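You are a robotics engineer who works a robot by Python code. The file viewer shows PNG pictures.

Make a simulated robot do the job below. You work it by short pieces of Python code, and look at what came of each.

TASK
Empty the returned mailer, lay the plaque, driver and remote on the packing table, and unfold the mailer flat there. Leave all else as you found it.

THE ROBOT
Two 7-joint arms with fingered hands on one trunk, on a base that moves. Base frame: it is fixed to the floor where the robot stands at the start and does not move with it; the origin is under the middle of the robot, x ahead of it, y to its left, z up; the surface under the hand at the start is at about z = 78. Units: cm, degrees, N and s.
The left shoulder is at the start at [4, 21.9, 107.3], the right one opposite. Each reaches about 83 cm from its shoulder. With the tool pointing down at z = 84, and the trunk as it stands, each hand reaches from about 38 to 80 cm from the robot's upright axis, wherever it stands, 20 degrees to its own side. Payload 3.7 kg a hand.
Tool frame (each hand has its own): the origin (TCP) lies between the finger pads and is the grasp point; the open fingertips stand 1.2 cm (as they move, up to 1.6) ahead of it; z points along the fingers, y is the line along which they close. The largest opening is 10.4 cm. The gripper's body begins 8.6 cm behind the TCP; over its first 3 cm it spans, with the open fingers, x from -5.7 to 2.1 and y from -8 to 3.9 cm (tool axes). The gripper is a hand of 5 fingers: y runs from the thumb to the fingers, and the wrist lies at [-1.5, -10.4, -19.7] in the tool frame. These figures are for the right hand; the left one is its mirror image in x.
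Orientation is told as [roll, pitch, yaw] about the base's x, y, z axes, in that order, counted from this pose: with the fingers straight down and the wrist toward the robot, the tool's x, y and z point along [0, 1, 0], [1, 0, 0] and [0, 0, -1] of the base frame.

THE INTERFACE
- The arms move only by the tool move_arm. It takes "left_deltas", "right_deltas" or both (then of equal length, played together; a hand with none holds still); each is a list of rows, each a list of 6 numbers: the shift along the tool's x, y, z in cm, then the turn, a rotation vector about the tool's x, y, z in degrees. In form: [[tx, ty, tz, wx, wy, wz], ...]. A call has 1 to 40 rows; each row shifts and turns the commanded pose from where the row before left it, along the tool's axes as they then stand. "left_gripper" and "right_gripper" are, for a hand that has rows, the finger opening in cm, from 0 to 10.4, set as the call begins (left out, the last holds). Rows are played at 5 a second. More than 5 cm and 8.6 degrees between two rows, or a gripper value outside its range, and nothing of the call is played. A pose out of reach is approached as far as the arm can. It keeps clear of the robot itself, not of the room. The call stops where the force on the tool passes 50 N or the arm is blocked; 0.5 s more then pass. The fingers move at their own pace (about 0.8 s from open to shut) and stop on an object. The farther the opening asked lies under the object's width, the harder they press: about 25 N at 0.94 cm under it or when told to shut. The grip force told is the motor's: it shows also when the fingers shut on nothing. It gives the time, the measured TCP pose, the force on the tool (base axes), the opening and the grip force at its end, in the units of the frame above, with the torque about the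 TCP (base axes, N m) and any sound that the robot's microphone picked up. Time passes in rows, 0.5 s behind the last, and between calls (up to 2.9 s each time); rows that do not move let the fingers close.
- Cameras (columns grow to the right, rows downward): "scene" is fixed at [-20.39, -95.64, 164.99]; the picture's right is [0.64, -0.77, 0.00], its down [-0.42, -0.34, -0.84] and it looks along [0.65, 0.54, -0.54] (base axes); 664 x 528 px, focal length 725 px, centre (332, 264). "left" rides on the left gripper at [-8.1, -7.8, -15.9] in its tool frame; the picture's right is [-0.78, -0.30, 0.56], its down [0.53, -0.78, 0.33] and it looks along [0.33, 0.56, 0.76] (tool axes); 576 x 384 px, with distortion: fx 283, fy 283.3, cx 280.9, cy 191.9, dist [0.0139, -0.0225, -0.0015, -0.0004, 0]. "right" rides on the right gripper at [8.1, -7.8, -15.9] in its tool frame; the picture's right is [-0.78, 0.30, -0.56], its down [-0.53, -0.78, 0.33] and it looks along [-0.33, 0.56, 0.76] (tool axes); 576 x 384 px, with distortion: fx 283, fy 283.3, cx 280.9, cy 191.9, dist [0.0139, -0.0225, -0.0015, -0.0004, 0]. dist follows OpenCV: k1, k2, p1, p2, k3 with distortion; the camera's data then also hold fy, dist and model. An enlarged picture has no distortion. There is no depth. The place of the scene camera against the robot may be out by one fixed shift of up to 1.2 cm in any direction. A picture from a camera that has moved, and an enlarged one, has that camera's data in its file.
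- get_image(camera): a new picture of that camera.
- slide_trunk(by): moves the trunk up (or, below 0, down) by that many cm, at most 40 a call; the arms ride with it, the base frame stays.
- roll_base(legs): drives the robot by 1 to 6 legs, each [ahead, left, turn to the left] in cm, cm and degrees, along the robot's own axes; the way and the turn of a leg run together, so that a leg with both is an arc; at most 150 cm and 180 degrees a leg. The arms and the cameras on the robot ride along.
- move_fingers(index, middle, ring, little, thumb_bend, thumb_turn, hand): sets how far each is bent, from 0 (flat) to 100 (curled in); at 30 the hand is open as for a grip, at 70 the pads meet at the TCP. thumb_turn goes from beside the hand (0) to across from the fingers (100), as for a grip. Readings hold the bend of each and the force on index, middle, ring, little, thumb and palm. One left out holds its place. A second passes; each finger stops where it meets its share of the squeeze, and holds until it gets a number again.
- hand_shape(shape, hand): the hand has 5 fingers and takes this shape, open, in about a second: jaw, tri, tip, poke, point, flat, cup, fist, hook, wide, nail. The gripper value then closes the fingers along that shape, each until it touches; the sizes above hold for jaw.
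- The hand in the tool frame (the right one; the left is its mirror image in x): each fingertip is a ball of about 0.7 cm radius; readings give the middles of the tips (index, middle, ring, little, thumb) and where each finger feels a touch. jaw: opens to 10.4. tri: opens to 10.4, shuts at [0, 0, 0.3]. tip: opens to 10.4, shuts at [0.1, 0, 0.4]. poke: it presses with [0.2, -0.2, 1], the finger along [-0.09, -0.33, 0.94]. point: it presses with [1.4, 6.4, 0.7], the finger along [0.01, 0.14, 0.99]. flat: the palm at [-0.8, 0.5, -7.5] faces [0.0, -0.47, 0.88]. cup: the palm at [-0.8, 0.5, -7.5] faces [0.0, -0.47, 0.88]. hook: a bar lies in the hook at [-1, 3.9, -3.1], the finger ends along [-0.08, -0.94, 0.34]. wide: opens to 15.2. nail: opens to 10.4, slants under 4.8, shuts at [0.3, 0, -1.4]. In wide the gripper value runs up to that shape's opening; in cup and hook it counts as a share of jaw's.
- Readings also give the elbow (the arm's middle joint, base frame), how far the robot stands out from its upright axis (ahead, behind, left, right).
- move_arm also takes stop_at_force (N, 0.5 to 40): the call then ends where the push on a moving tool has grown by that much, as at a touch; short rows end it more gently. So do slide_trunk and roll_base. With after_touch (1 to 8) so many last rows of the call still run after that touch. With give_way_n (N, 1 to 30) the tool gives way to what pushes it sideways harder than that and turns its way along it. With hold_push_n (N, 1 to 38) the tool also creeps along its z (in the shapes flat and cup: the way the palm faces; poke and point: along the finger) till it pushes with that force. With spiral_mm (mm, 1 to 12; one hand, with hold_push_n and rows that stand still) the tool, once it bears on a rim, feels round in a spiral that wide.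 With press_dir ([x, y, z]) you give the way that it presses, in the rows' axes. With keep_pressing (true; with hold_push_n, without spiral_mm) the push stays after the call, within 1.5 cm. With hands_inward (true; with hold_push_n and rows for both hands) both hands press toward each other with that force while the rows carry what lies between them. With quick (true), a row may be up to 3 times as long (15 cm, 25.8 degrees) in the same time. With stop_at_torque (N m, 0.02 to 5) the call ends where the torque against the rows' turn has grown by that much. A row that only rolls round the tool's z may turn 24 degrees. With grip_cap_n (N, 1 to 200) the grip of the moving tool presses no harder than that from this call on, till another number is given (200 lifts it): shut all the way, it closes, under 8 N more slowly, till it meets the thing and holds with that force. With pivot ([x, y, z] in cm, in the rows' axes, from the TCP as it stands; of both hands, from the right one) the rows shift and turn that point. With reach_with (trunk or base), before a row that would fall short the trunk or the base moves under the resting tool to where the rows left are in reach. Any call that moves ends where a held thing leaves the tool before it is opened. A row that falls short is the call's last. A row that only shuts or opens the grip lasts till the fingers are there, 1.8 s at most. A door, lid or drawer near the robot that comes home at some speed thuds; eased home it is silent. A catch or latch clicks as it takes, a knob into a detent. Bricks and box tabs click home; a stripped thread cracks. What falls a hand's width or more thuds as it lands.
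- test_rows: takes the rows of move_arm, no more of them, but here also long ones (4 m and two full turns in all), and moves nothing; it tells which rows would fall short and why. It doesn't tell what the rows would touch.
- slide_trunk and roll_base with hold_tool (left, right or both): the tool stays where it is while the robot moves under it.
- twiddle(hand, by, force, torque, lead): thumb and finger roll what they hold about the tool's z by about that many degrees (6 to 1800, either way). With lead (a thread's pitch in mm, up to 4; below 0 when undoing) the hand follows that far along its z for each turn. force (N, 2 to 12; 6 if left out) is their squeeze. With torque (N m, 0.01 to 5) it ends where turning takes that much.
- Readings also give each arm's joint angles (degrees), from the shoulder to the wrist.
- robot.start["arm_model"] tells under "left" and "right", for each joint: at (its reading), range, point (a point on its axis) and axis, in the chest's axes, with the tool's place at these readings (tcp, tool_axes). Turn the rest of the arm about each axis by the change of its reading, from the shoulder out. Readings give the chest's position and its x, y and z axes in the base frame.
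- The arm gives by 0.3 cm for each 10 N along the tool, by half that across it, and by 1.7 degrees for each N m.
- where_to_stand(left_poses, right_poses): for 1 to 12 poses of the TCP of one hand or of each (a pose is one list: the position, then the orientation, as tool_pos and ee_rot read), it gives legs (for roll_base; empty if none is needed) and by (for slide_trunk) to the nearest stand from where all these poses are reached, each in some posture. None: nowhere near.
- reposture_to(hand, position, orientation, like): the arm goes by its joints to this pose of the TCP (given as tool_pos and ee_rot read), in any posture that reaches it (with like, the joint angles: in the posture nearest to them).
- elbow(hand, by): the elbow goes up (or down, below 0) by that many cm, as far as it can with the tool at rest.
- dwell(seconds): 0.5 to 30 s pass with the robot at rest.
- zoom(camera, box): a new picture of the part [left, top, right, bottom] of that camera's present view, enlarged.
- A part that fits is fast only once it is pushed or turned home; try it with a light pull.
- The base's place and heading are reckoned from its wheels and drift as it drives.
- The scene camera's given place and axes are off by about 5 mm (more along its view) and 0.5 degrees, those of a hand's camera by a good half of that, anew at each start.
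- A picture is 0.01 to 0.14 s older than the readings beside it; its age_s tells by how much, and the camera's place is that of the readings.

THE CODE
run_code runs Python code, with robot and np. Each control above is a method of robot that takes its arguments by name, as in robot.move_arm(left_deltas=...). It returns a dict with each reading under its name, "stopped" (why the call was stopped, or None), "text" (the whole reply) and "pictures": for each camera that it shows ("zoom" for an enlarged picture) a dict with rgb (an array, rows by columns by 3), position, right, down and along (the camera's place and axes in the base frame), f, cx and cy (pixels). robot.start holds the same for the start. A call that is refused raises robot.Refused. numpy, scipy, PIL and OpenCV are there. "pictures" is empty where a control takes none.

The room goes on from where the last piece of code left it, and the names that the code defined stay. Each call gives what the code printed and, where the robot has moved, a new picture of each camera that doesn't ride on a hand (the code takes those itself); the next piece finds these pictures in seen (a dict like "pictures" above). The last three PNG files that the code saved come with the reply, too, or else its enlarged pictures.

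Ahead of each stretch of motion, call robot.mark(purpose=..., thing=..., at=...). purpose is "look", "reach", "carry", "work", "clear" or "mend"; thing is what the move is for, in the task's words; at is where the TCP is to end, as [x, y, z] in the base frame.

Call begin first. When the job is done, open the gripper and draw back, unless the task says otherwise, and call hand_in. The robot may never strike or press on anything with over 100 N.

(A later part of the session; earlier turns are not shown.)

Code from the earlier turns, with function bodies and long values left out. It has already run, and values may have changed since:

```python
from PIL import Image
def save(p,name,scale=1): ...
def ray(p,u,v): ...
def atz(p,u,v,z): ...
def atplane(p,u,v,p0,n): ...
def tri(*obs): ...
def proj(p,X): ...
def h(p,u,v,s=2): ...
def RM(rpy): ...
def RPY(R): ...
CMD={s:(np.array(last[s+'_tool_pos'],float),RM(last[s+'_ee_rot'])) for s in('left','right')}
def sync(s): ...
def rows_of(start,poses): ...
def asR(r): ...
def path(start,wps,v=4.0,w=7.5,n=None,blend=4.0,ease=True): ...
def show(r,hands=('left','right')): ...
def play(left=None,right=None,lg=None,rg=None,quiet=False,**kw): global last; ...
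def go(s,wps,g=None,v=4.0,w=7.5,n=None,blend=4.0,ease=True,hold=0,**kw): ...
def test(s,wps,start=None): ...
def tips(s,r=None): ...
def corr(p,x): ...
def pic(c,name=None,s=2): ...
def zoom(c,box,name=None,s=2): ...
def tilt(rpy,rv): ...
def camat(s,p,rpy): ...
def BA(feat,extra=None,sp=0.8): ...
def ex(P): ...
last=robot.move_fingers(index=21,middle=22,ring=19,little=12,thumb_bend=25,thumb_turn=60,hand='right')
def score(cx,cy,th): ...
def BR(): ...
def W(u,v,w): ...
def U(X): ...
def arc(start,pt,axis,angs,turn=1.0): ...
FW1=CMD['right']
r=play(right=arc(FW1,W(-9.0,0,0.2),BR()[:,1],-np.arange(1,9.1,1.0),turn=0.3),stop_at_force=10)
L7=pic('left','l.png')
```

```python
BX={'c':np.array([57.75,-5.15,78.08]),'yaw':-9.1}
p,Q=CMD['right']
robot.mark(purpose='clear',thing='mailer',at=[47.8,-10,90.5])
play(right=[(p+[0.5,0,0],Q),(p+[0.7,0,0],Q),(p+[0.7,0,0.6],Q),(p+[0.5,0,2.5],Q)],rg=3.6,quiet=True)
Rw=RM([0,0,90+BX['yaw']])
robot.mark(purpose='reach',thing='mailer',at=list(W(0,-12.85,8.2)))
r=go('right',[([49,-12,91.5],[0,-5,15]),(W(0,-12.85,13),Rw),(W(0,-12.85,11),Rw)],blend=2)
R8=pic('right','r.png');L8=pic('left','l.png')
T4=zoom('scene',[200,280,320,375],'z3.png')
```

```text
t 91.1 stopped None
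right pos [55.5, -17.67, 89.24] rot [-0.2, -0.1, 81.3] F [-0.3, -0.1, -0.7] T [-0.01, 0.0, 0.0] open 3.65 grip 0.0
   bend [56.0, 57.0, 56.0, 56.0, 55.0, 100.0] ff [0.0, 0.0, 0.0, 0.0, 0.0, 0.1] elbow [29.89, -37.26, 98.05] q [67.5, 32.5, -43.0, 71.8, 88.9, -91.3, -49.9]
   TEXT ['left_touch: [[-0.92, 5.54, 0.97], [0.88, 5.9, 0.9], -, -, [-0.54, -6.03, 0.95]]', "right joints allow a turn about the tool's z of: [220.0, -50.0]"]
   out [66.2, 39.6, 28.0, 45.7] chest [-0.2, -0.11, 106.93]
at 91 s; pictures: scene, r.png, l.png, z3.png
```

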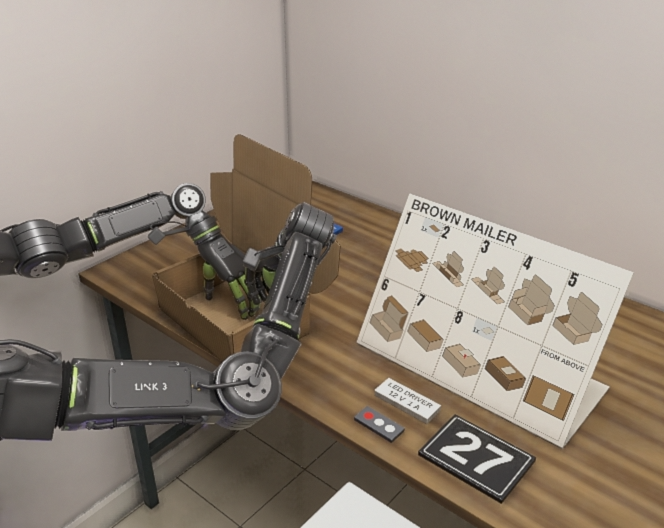

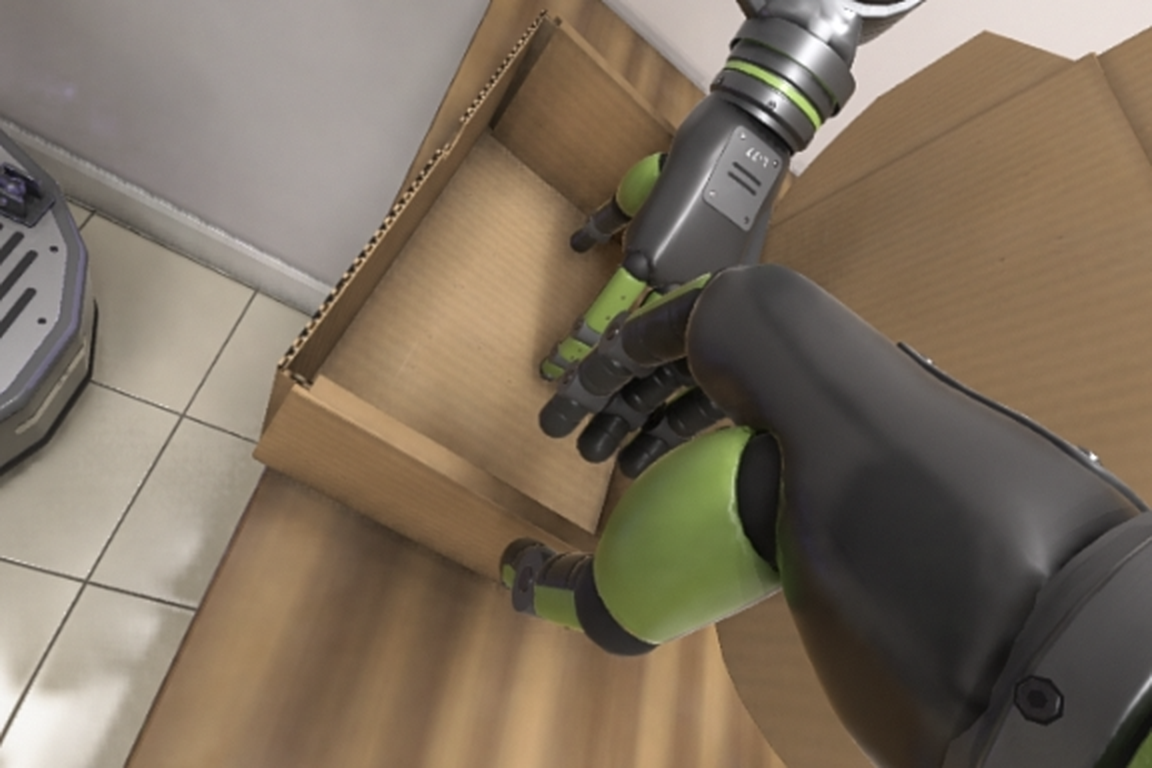

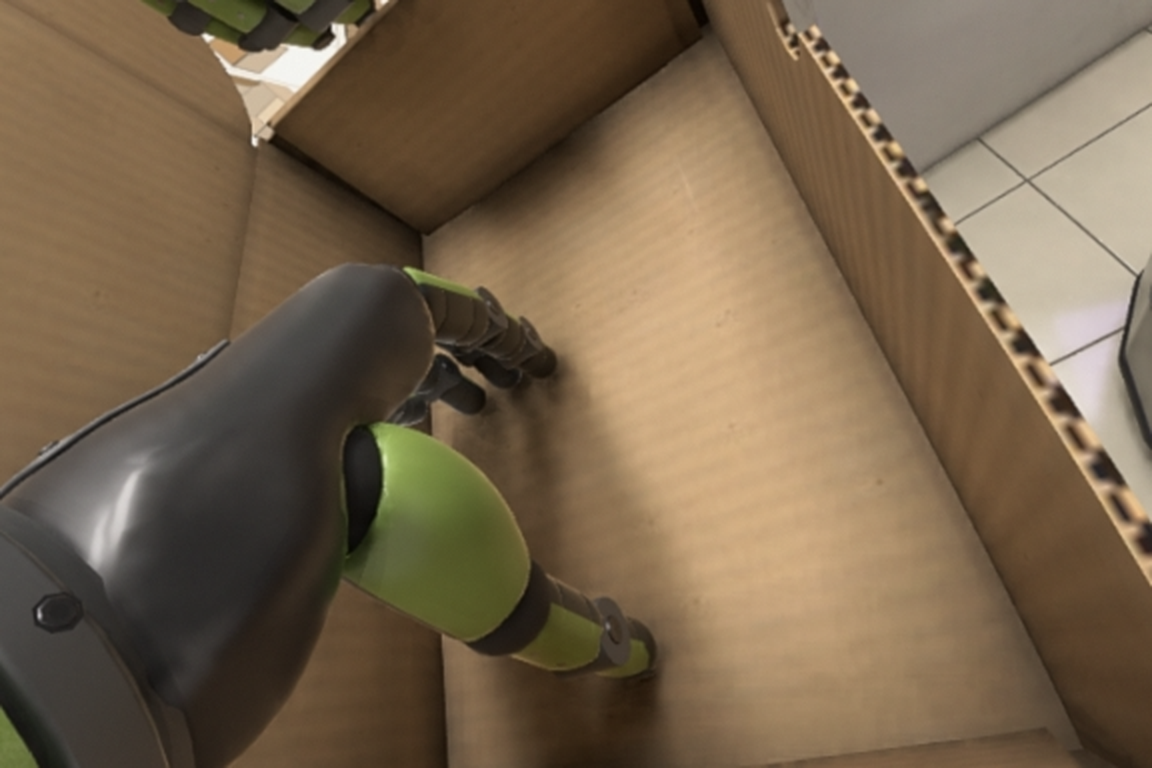

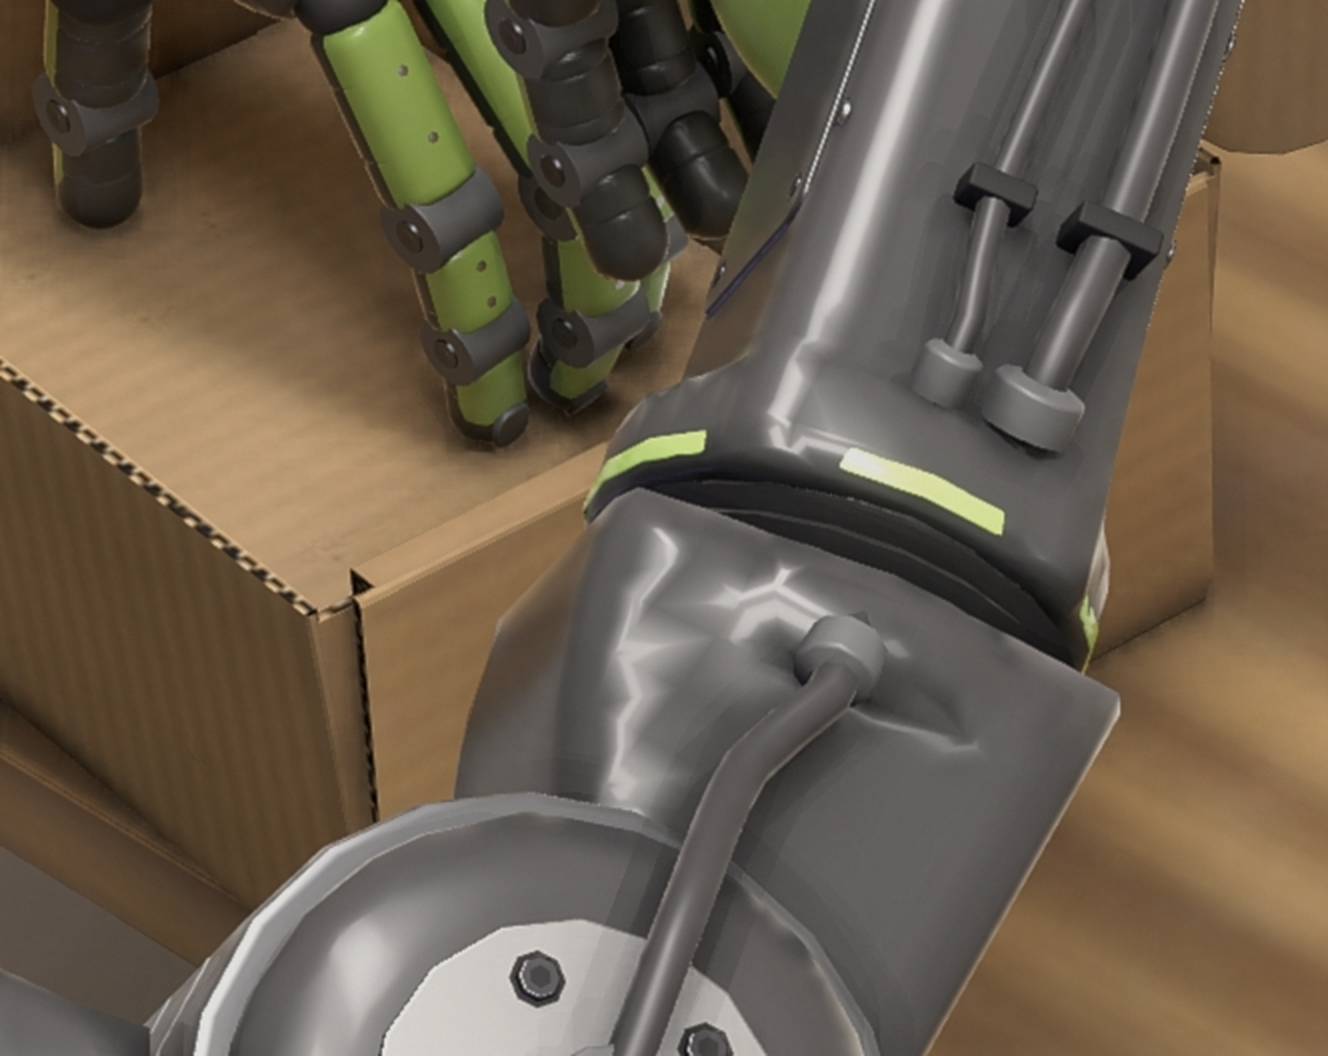

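```python
for nm,u,v in[('outer',293,384),('inner',318,374),('inner2',520,487),('outer2',500,510)]: print(nm,U(atz(*h(R8,u,v),86.85)))
print(U(atz(*h(R8,253,457),78.08)))
p0=W(0,-12.9,8.2)
robot.mark(purpose='reach',thing='mailer',at=list(p0))
go('right',[(p0,Rw)],v=1.5,blend=1,quiet=True)
r=play(right=[(p0,Rw)]*3,rg=0,grip_cap_n=14)
print(U(tips('right')))
```

```text
outer [ -9.06 -13.29   8.77]
inner [ -8.64 -12.59   8.77]
inner2 [ -0.71 -12.31   8.77]
outer2 [ -1.11 -13.46   8.77]
[ -8.86 -13.43   0.  ]
t 94.7 stopped None
right pos [55.32, -17.81, 86.26] rot [-0.3, -0.1, 81.5] F [1.1, 2.9, 1.3] T [-0.05, -0.07, 0.17] open 0.28 grip 14.0
   bend [69.0, 69.0, 69.0, 71.0, 67.0, 100.0] ff [7.2, 3.7, 5.2, 0.6, 13.4, 0.0] elbow [29.2, -37.9, 96.71] q [64.3, 32.8, -43.2, 71.9, 88.0, -88.9, -52.1]
   TEXT ['left_touch: [[-0.8, 5.34, 0.97], [0.77, 5.8, 1.06], -, -, [-0.57, -5.88, 0.85]]', 'right_touch: [[0.74, 0.36, 0.36], [-1.06, 0.28, 0.42], [-2.81, 0.24, 0.12], [-4.23, 0.08, -0.8], [0.06, -0.65, 0.29]]', "right joints allow a turn about the tool's z of: [230.0, -60.0]"]
   out [66.2, 39.6, 28.0, 45.8] chest [-0.18, -0.05, 106.93]
[[ -1.03 -12.13   7.8 ]
 [  0.67 -12.13   7.82]
 [  2.36 -11.99   8.18]
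 [  3.81 -12.38   9.39]
 [ -0.37 -14.12   7.89]]
at 95 s; pictures: scene
```

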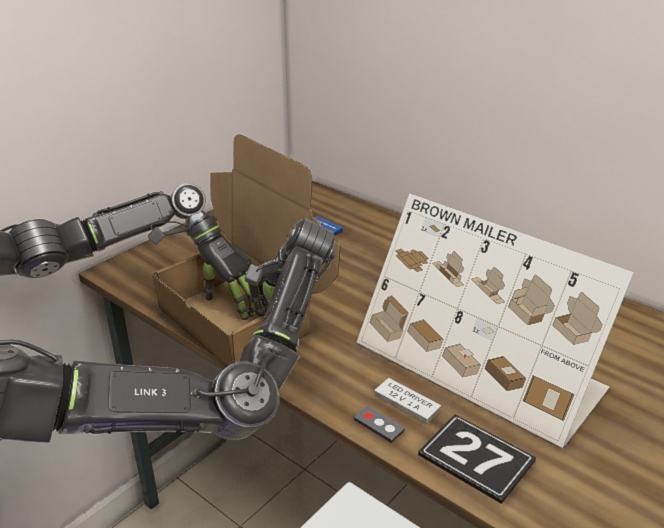

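```python
T1a=zoom('left',[120,0,360,130])
SW0=CMD['right']
ps=arc(SW0,W(0,-13.3,0.2),BR()[:,0],np.arange(1.2,12.1,1.2))
robot.mark(purpose='work',thing='mailer',at=list(ps[-1][0]))
r=play(right=ps,stop_at_force=12)
print(r['left_force'],U(tips('right')))
T1=zoom('left',[120,0,360,130],'z1.png');R8=pic('right','r.png')
```

```text
t 96.8 stopped stopped in row 8 (right hand): the force on the tool changed by as much as was asked; the commanded pose now lies on the row's line, as far along as the tool got
right pos [55.38, -18.1, 86.31] rot [-0.5, -8.1, 82.1] F [2.6, 6.9, -0.9] T [-0.02, -0.07, 0.23] open 0.2 grip 14.0
   bend [66.0, 67.0, 68.0, 71.0, 68.0, 100.0] ff [8.7, 4.6, 5.9, 2.3, 13.3, 0.1] elbow [28.05, -38.93, 95.17] q [60.5, 34.3, -38.5, 71.4, 93.2, -86.6, -56.9]
   TEXT ['left_touch: [[-0.83, 5.49, 0.97], [0.82, 5.79, 1.18], -, -, [-0.49, -6.01, 0.92]]', 'right_touch: [[0.64, 0.52, 0.5], [-1.25, 0.51, 0.34], [-2.81, 0.51, 0.0], [-4.38, 0.41, -0.66], [0.04, -0.52, 0.37]]', "right joints allow a turn about the tool's z of: [240.0, -60.0]", "stopped in row 8 (right hand): the force on the tool changed by as much as was asked; the commanded pose now lies on the row's line, as far along as the tool got"]
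   out [66.3, 39.6, 28.1, 46.4] chest [-0.09, 0.0, 107.01]
[-4.0, -2.1, 30.6] [[ -0.93 -12.29   7.86]
 [  0.83 -12.14   7.88]
 [  2.57 -12.23   8.27]
 [  3.91 -12.79   9.51]
 [ -0.27 -14.09   7.79]]
at 97 s; pictures: scene, z1.png, r.png
```

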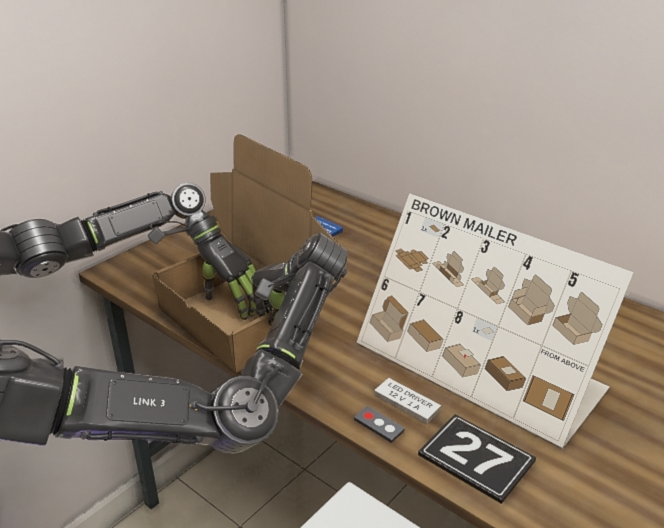

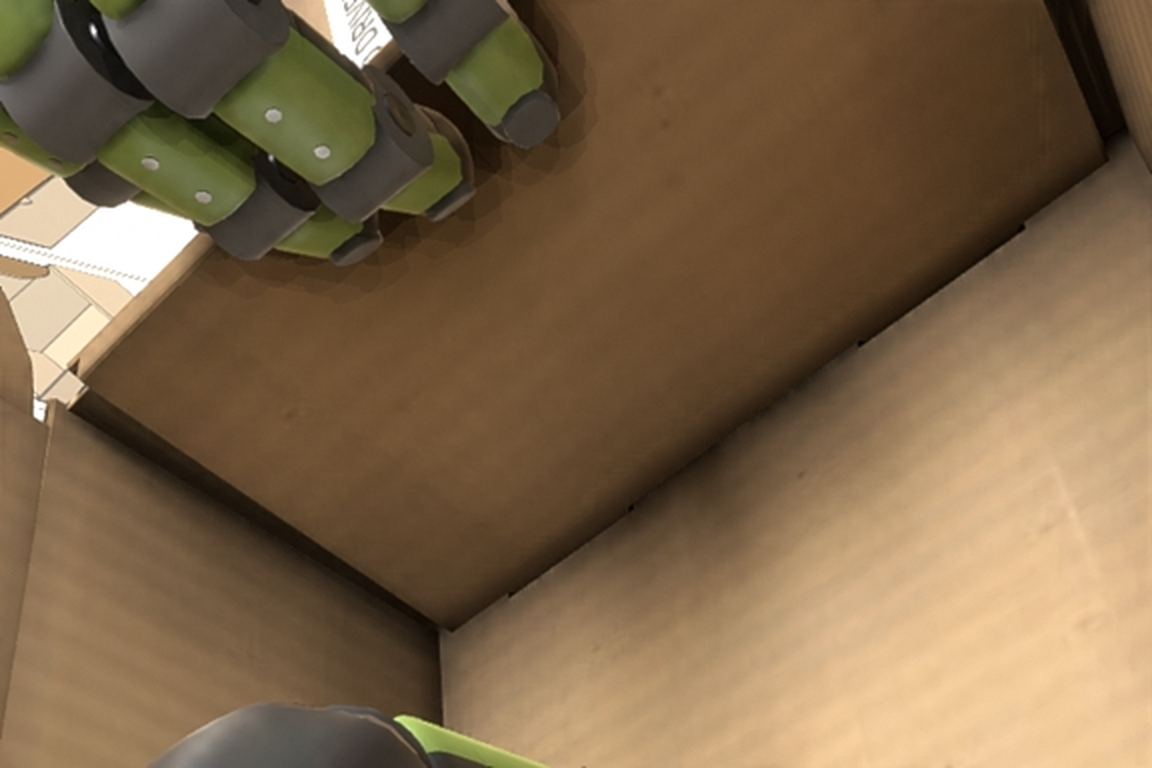

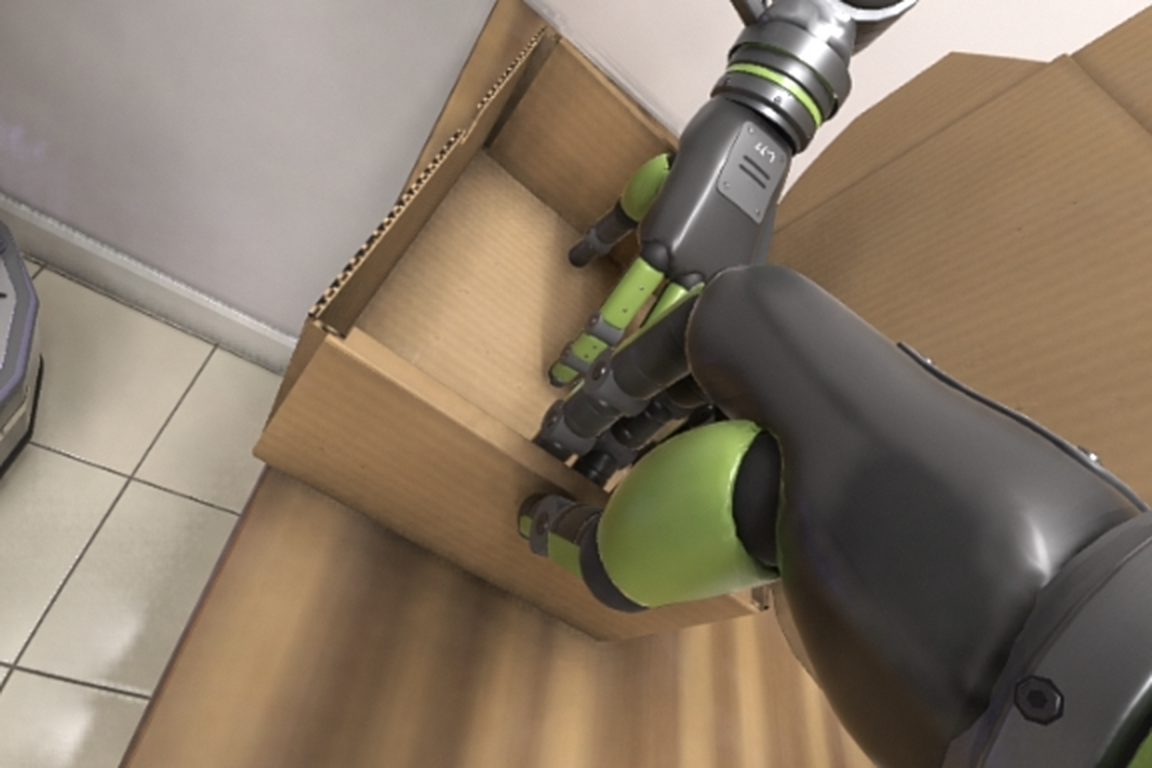

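```python
a=T1a['rgb'][80:340,200:576];b=T1['rgb'][80:340,200:576]
im=np.concatenate([a,b],0).astype(float);im=np.clip((im/255)**0.6*255,0,255).astype(np.uint8)
Image.fromarray(im).resize((376*3,520*3),Image.LANCZOS).save('c.png')
T5=zoom('left',[205,75,275,125],'z1.png')
```

```text
at 97 s; pictures: c.png, z1.png
```

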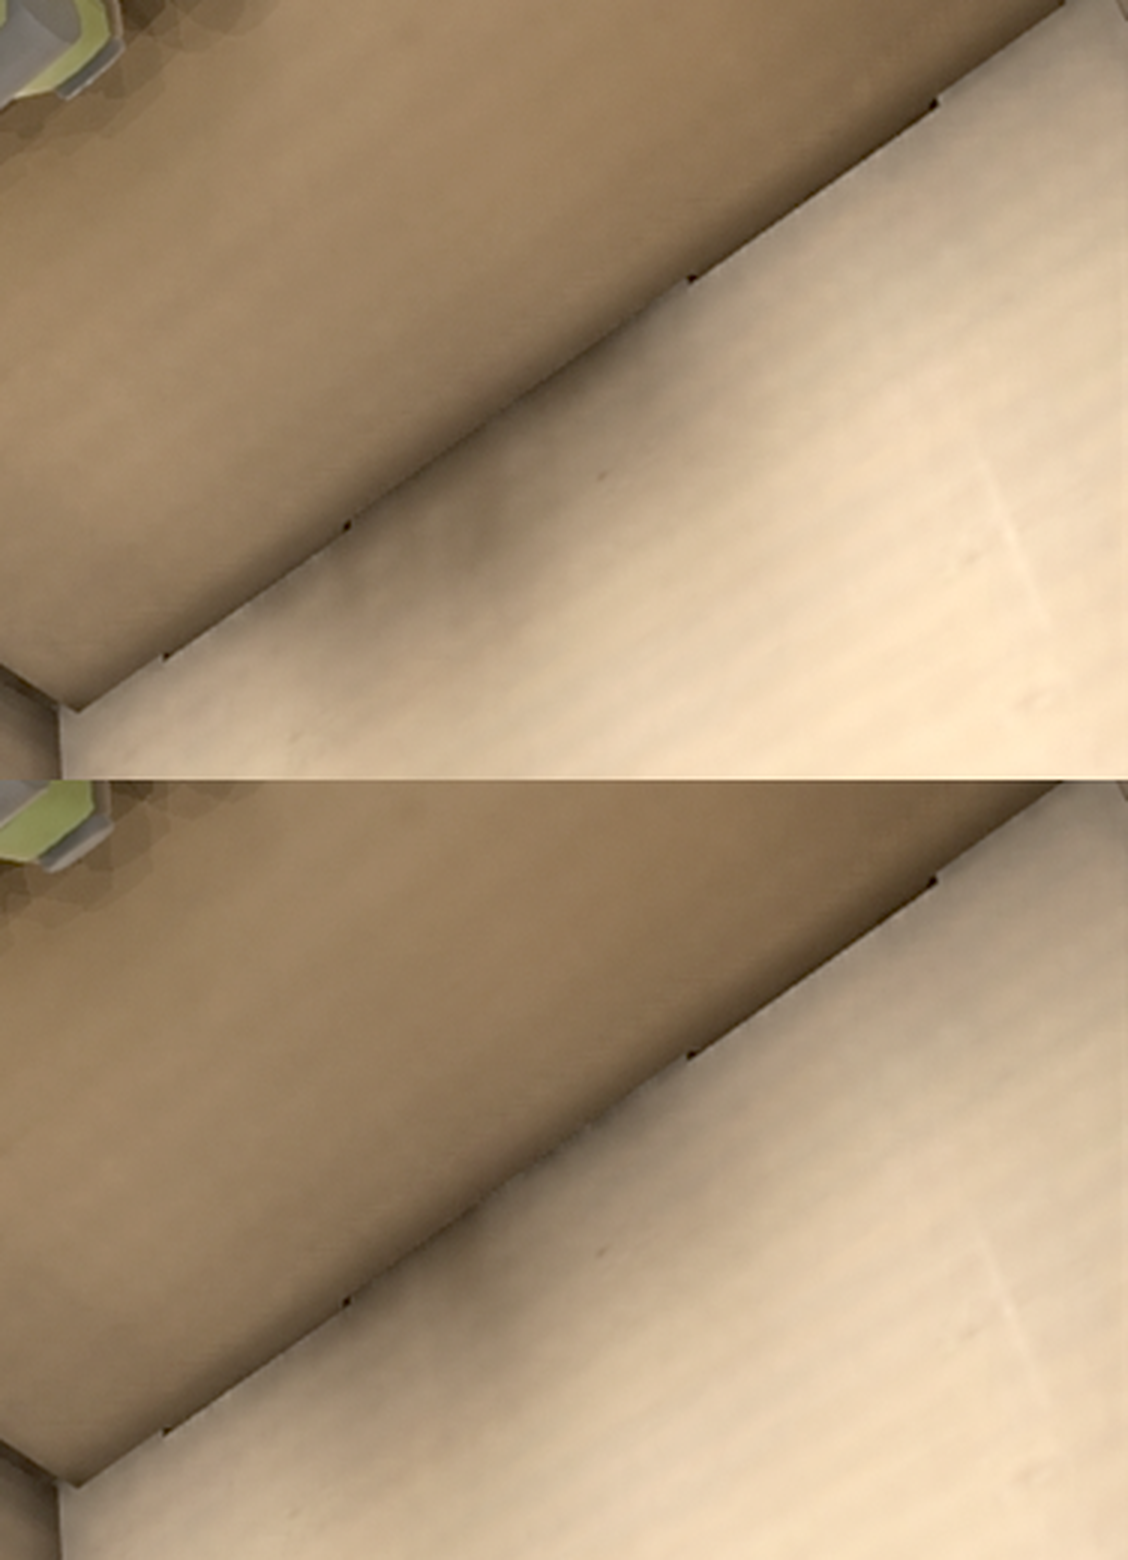

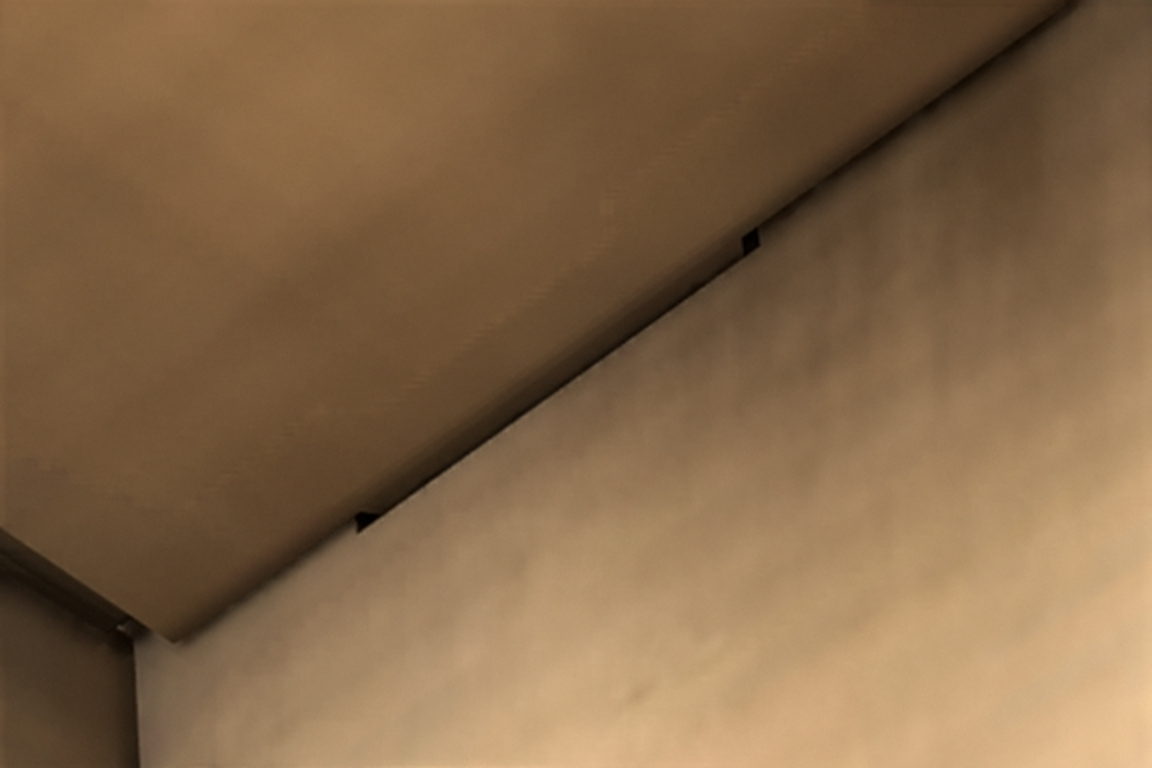

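```python
p,Q=CMD['right']; print(U(p),U(last['right_tool_pos']))
piv=W(0,-13.15,7.85)
st=(W(*(U(p)*[1,0,1]+[0,-13.05,0])),Q)
ps=arc(st,piv,BR()[:,0],np.arange(3,24.1,3))
ps=[(q+[0,0,0.02*(i+1)],R_) for i,(q,R_) in enumerate(ps)]
t=robot.test_rows(right_deltas=rows_of(CMD['right'],ps));print(t['text'][:200])
robot.mark(purpose='work',thing='mailer',at=list(ps[-1][0]))
r=play(right=ps,rg=0,grip_cap_n=25,stop_at_force=18)
print(r['left_force'],U(tips('right')))
T5=zoom('left',[205,75,275,125],'z1.png');T1=zoom('left',[120,0,360,130],'z2.png');R8=pic('right','r.png')
```

```text
[ -0.29 -13.16   8.23] [ -0.29 -13.16   8.23]
every row is in reach
right fingertips at the last pose, as now bent (base frame): [[54.9, -17.3, 86.6], [56.7, -17.6, 86.6], [58.3, -18.0, 87.0], [59.5, -19.3, 87.9], [55.3, -19.1, 85.7]]
t 98.9 stopped None
right pos [55.24, -18.36, 86.29] rot [-0.4, -31.3, 82.3] F [2.5, 5.9, 0.1] T [-0.67, 0.25, 0.59] open 0.13 grip 25.0
   bend [65.0, 66.0, 66.0, 69.0, 68.0, 100.0] ff [20.5, 8.6, 10.7, 8.2, 42.8, 0.0] elbow [25.72, -39.15, 91.7] q [50.0, 34.1, -25.9, 66.0, 108.2, -83.3, -70.4]
   TEXT ['left_touch: [[-0.9, 5.53, 0.99], [0.81, 5.76, 1.13], -, -, [-0.56, -6.03, 0.85]]', 'right_touch: [[0.73, 0.93, -0.08], [-1.03, 0.55, 0.26], [-2.66, 0.81, 0.0], [-4.62, 0.78, -0.43], [0.0, -0.63, 0.48]]', "right joints allow a turn about the tool's z of: [240.0, -60.0]"]
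   out [66.3, 39.6, 28.1, 46.4] chest [-0.09, -0.03, 107.01]
[-4.3, -2.7, 31.5] [[ -1.13 -12.39   8.19]
 [  0.7  -12.27   8.22]
 [  2.3  -12.2    8.71]
 [  3.77 -13.06   9.66]
 [ -0.4  -14.17   7.57]]
at 99 s; pictures: scene, z1.png, z2.png, r.png
```

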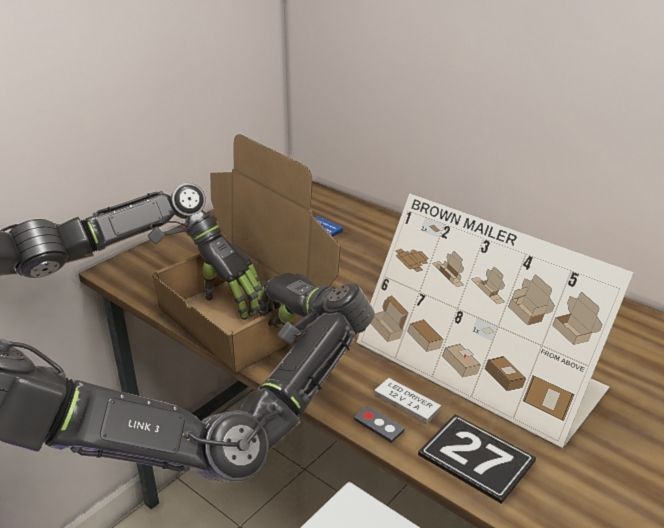

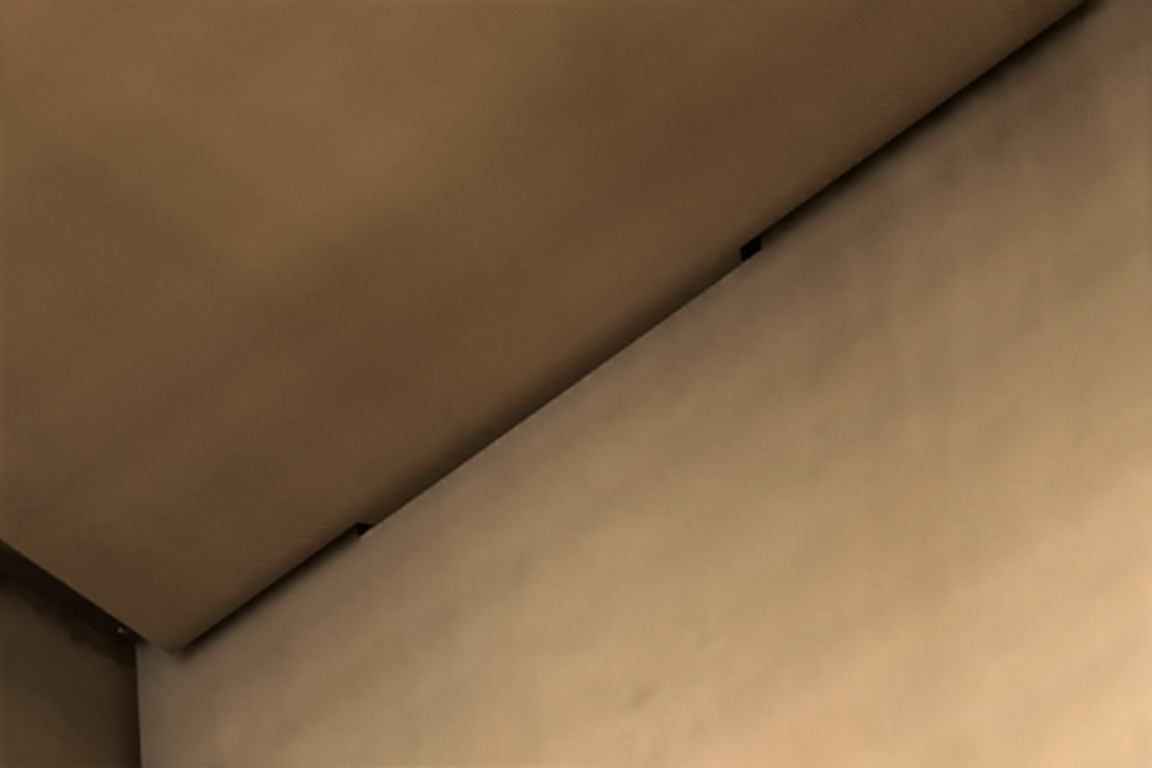

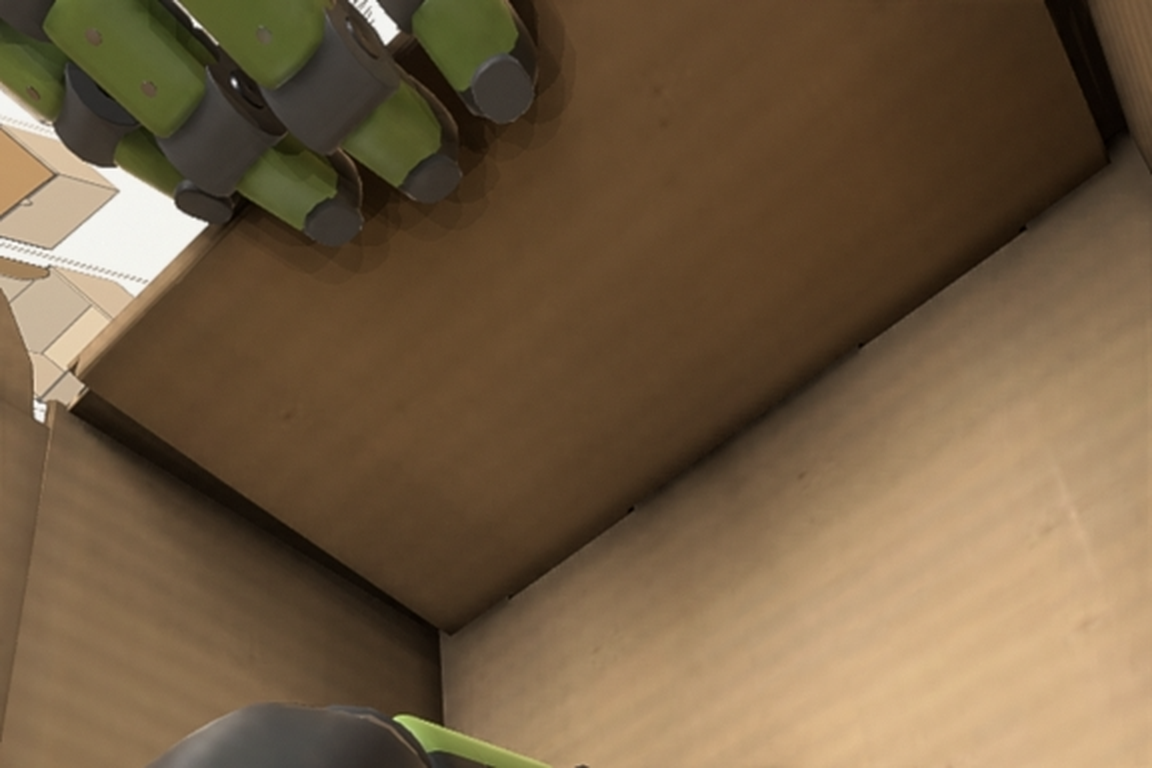

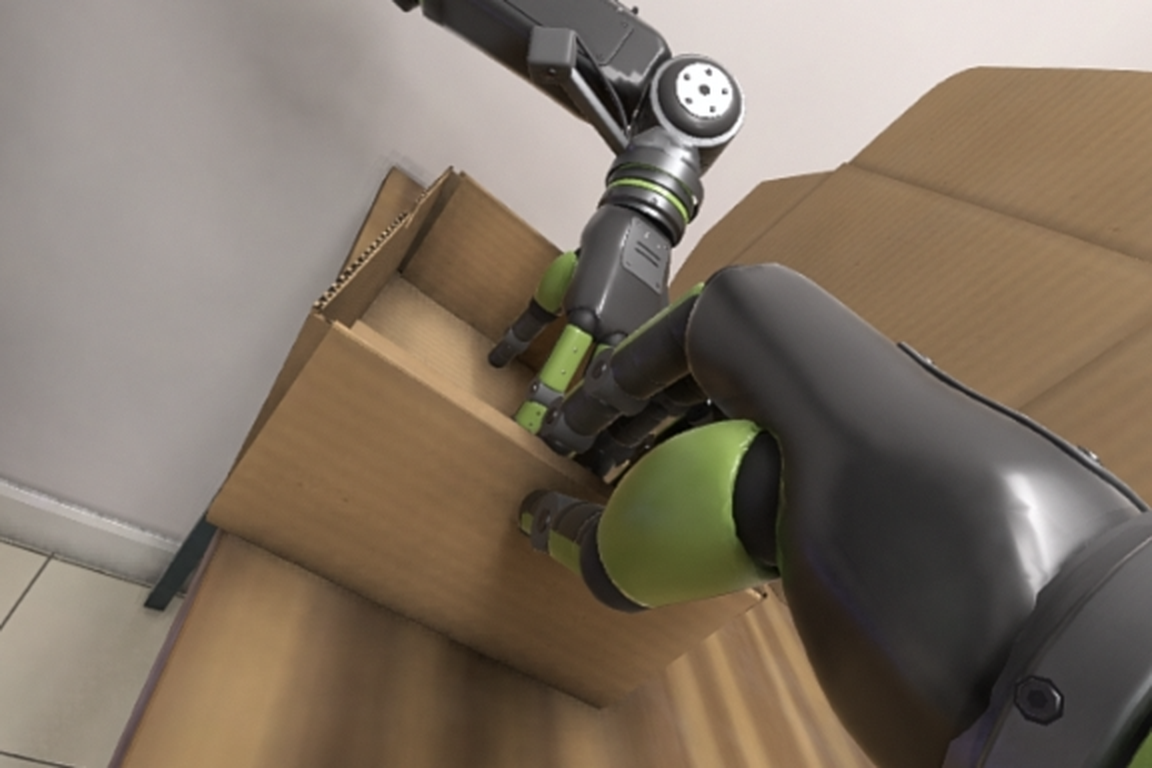

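```python
Z1=zoom('right',[140,135,205,180],'z1.png')
Z2=zoom('left',[118,45,178,90],'z2.png')
Z3=zoom('right',[185,75,265,145],'z3.png')
```

```text
at 99 s; pictures: z1.png, z2.png, z3.png
```

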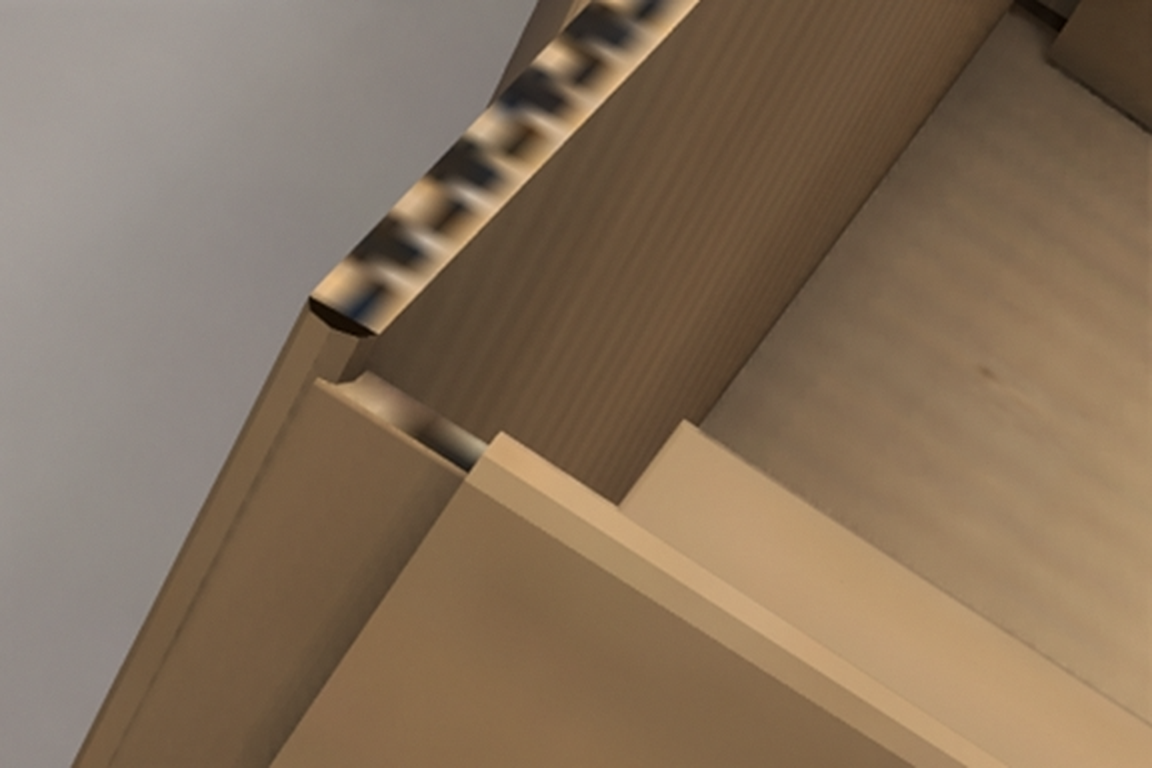

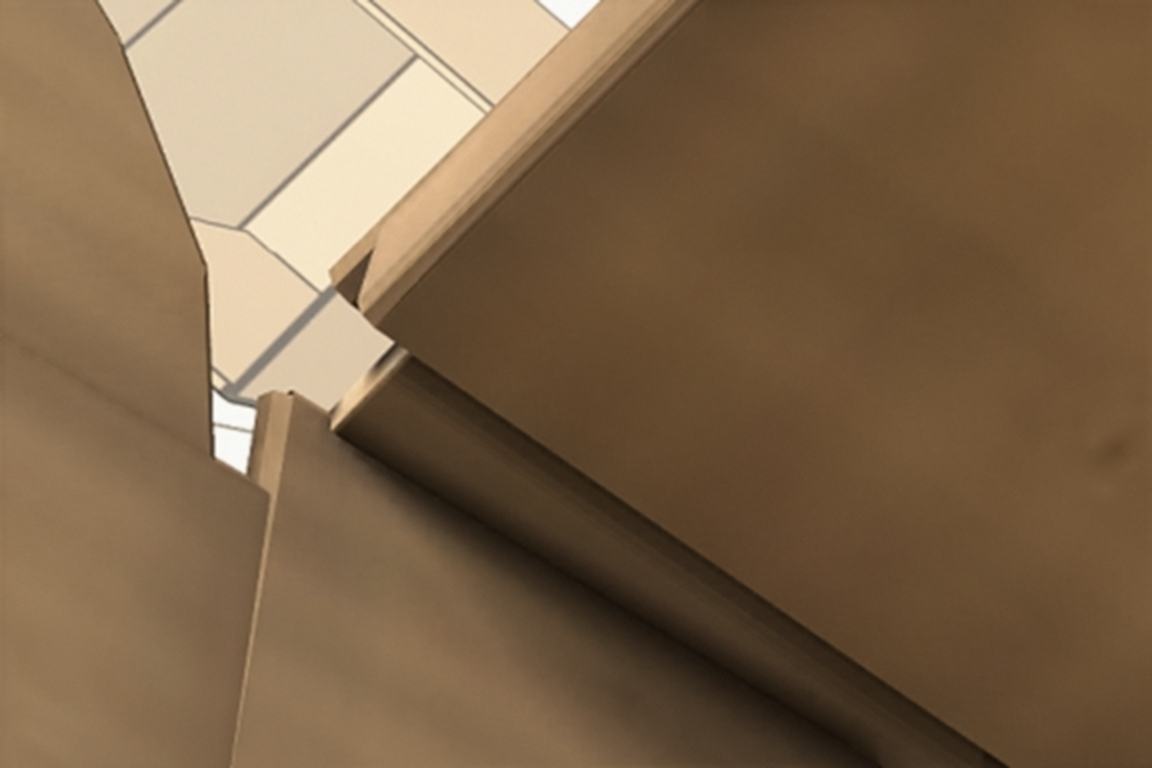

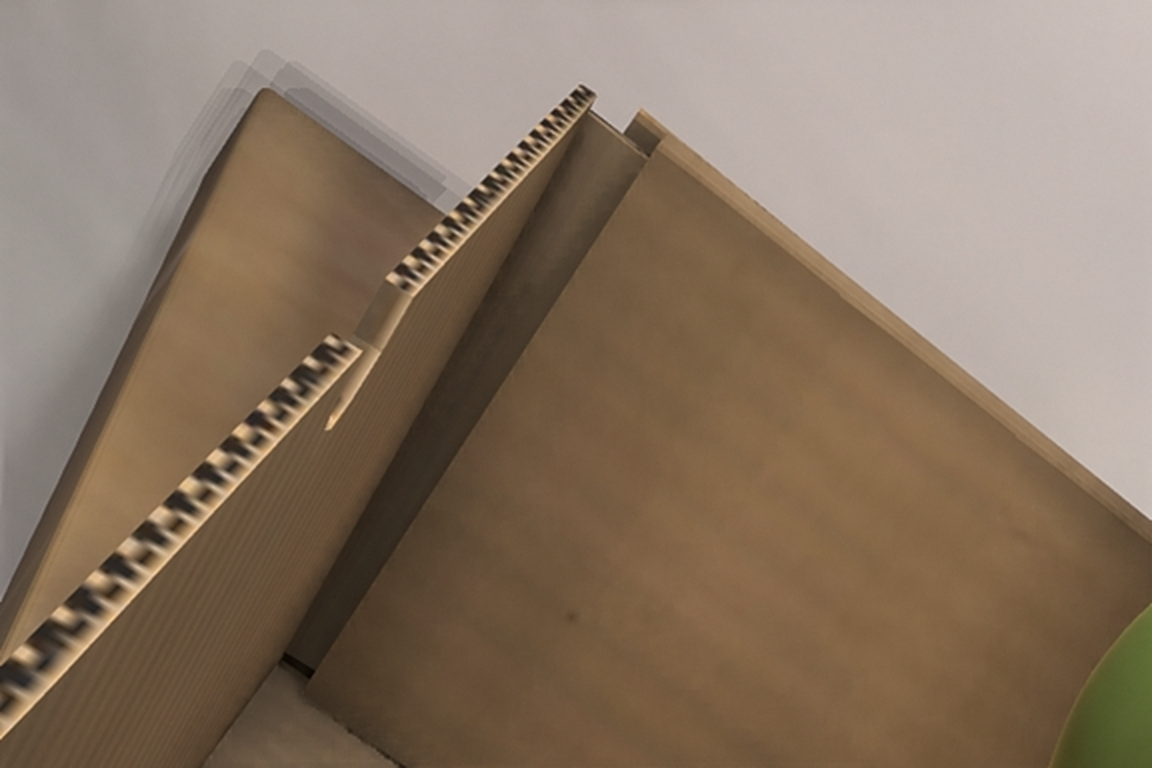

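```python
robot.mark(purpose='clear',thing='mailer',at=list(W(-0.3,-12.5,8.2)))
r=go('right',[(W(-0.3,-12.45,8.2),Rw)],g=0,grip_cap_n=6,w=5,blend=1,stop_at_force=16)
print(U(tips('right')))
p,Q=CMD['right']
play(right=[(p,Q),(p,Q),(p+[0,0,0.8],Q),(W(-1.0,-12.0,11.2),Q)],rg=3.6,quiet=True)
last=robot.move_fingers(index=66,middle=38,ring=38,little=38,thumb_bend=38,thumb_turn=100,hand='right')
print(last['right_bend'],last['right_fingertips'])
```

```text
t 100.8 stopped None
right pos [55.48, -17.76, 86.18] rot [0.4, -0.3, 80.3] F [-1.5, 0.1, 3.3] T [-0.02, -0.01, 0.07] open 0.15 grip 5.9
   bend [69.0, 69.0, 70.0, 71.0, 69.0, 100.0] ff [3.7, 2.4, 1.7, 0.0, 7.2, 0.0] elbow [29.39, -37.73, 96.67] q [63.9, 32.2, -42.0, 71.7, 87.1, -89.3, -50.9]
   TEXT ['left_touch: [[-0.89, 5.5, 1.03], [0.78, 5.69, 1.21], -, -, [-0.53, -5.99, 0.91]]', 'right_touch: [[0.61, 0.21, 0.38], [-1.21, 0.37, 0.42], [-2.83, 0.35, -0.01], -, [0.09, -0.66, 0.4]]', "right joints allow a turn about the tool's z of: [220.0, -60.0]"]
   out [66.2, 39.7, 28.0, 45.5] chest [-0.12, -0.15, 107.02]
[[ -0.7  -12.12   7.69]
 [  0.89 -12.09   7.67]
 [  2.52 -12.04   8.1 ]
 [  3.85 -12.22   9.35]
 [ -0.26 -14.09   7.78]]
[61.0, 46.0, 45.0, 48.0, 43.0, 99.0] [[0.63, 1.9, 0.42], [-1.02, 3.81, 0.5], [-2.71, 4.02, 0.12], [-4.05, 3.89, -1.21], [0.04, -4.55, 0.29]]
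at 104 s; pictures: scene
```

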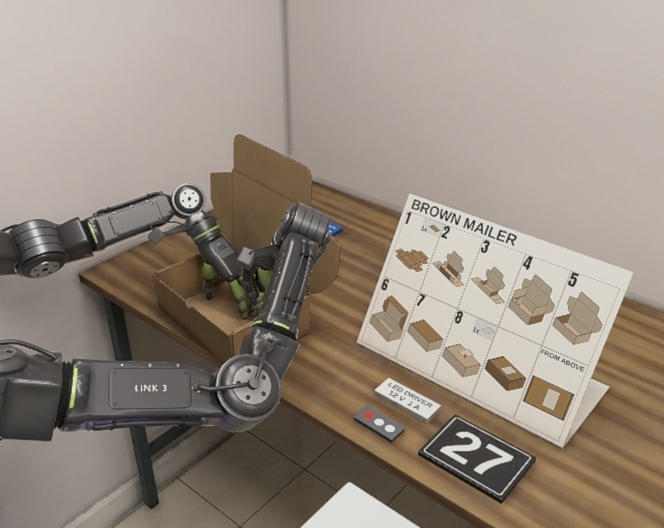

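```python
robot.mark(purpose='reach',thing='mailer',at=list(W(-8.3,-13.3,5.4)))
r=go('right',[(W(-8.3,-12.9,10.6),Rw)],v=1.4,blend=1,hold=2)
print(r['right_fingertips'],U(tips('right')))
R9=pic('right','r.png');Z1=zoom('right',[220,150,340,300],'z1.png');L9=zoom('left',[280,0,400,70],'z2.png')
```

```text
t 106.5 stopped None
right pos [47.63, -16.71, 88.69] rot [0.4, -0.4, 80.2] F [0.8, 0.1, -0.1] T [0.01, 0.02, 0.03] open 4.71 grip 0.0
   bend [66.0, 38.0, 38.0, 39.0, 38.0, 98.0] ff [0.1, 0.0, 0.1, 0.0, 0.0, 0.1] elbow [25.72, -42.13, 95.33] q [58.1, 41.4, -39.6, 95.8, 90.9, -88.9, -36.2]
   TEXT ['left_touch: [[-0.88, 5.44, 1.05], [0.88, 5.78, 1.14], -, -, [-0.56, -6.04, 0.87]]', "right joints allow a turn about the tool's z of: [210.0, -140.0]"]
   out [66.2, 39.6, 28.0, 50.1] chest [-0.11, -0.2, 107.02]
[[0.62, 1.17, 0.4], [-1.07, 4.89, 0.39], [-2.78, 4.82, 0.16], [-4.31, 4.94, -1.46], [-0.02, -5.06, 0.3]] [[ -8.77 -11.83  10.22]
 [ -7.04  -8.14  10.25]
 [ -5.33  -8.23  10.46]
 [ -3.78  -8.14  12.07]
 [ -8.21 -18.07  10.27]]
at 106 s; pictures: scene, r.png, z1.png, z2.png
```

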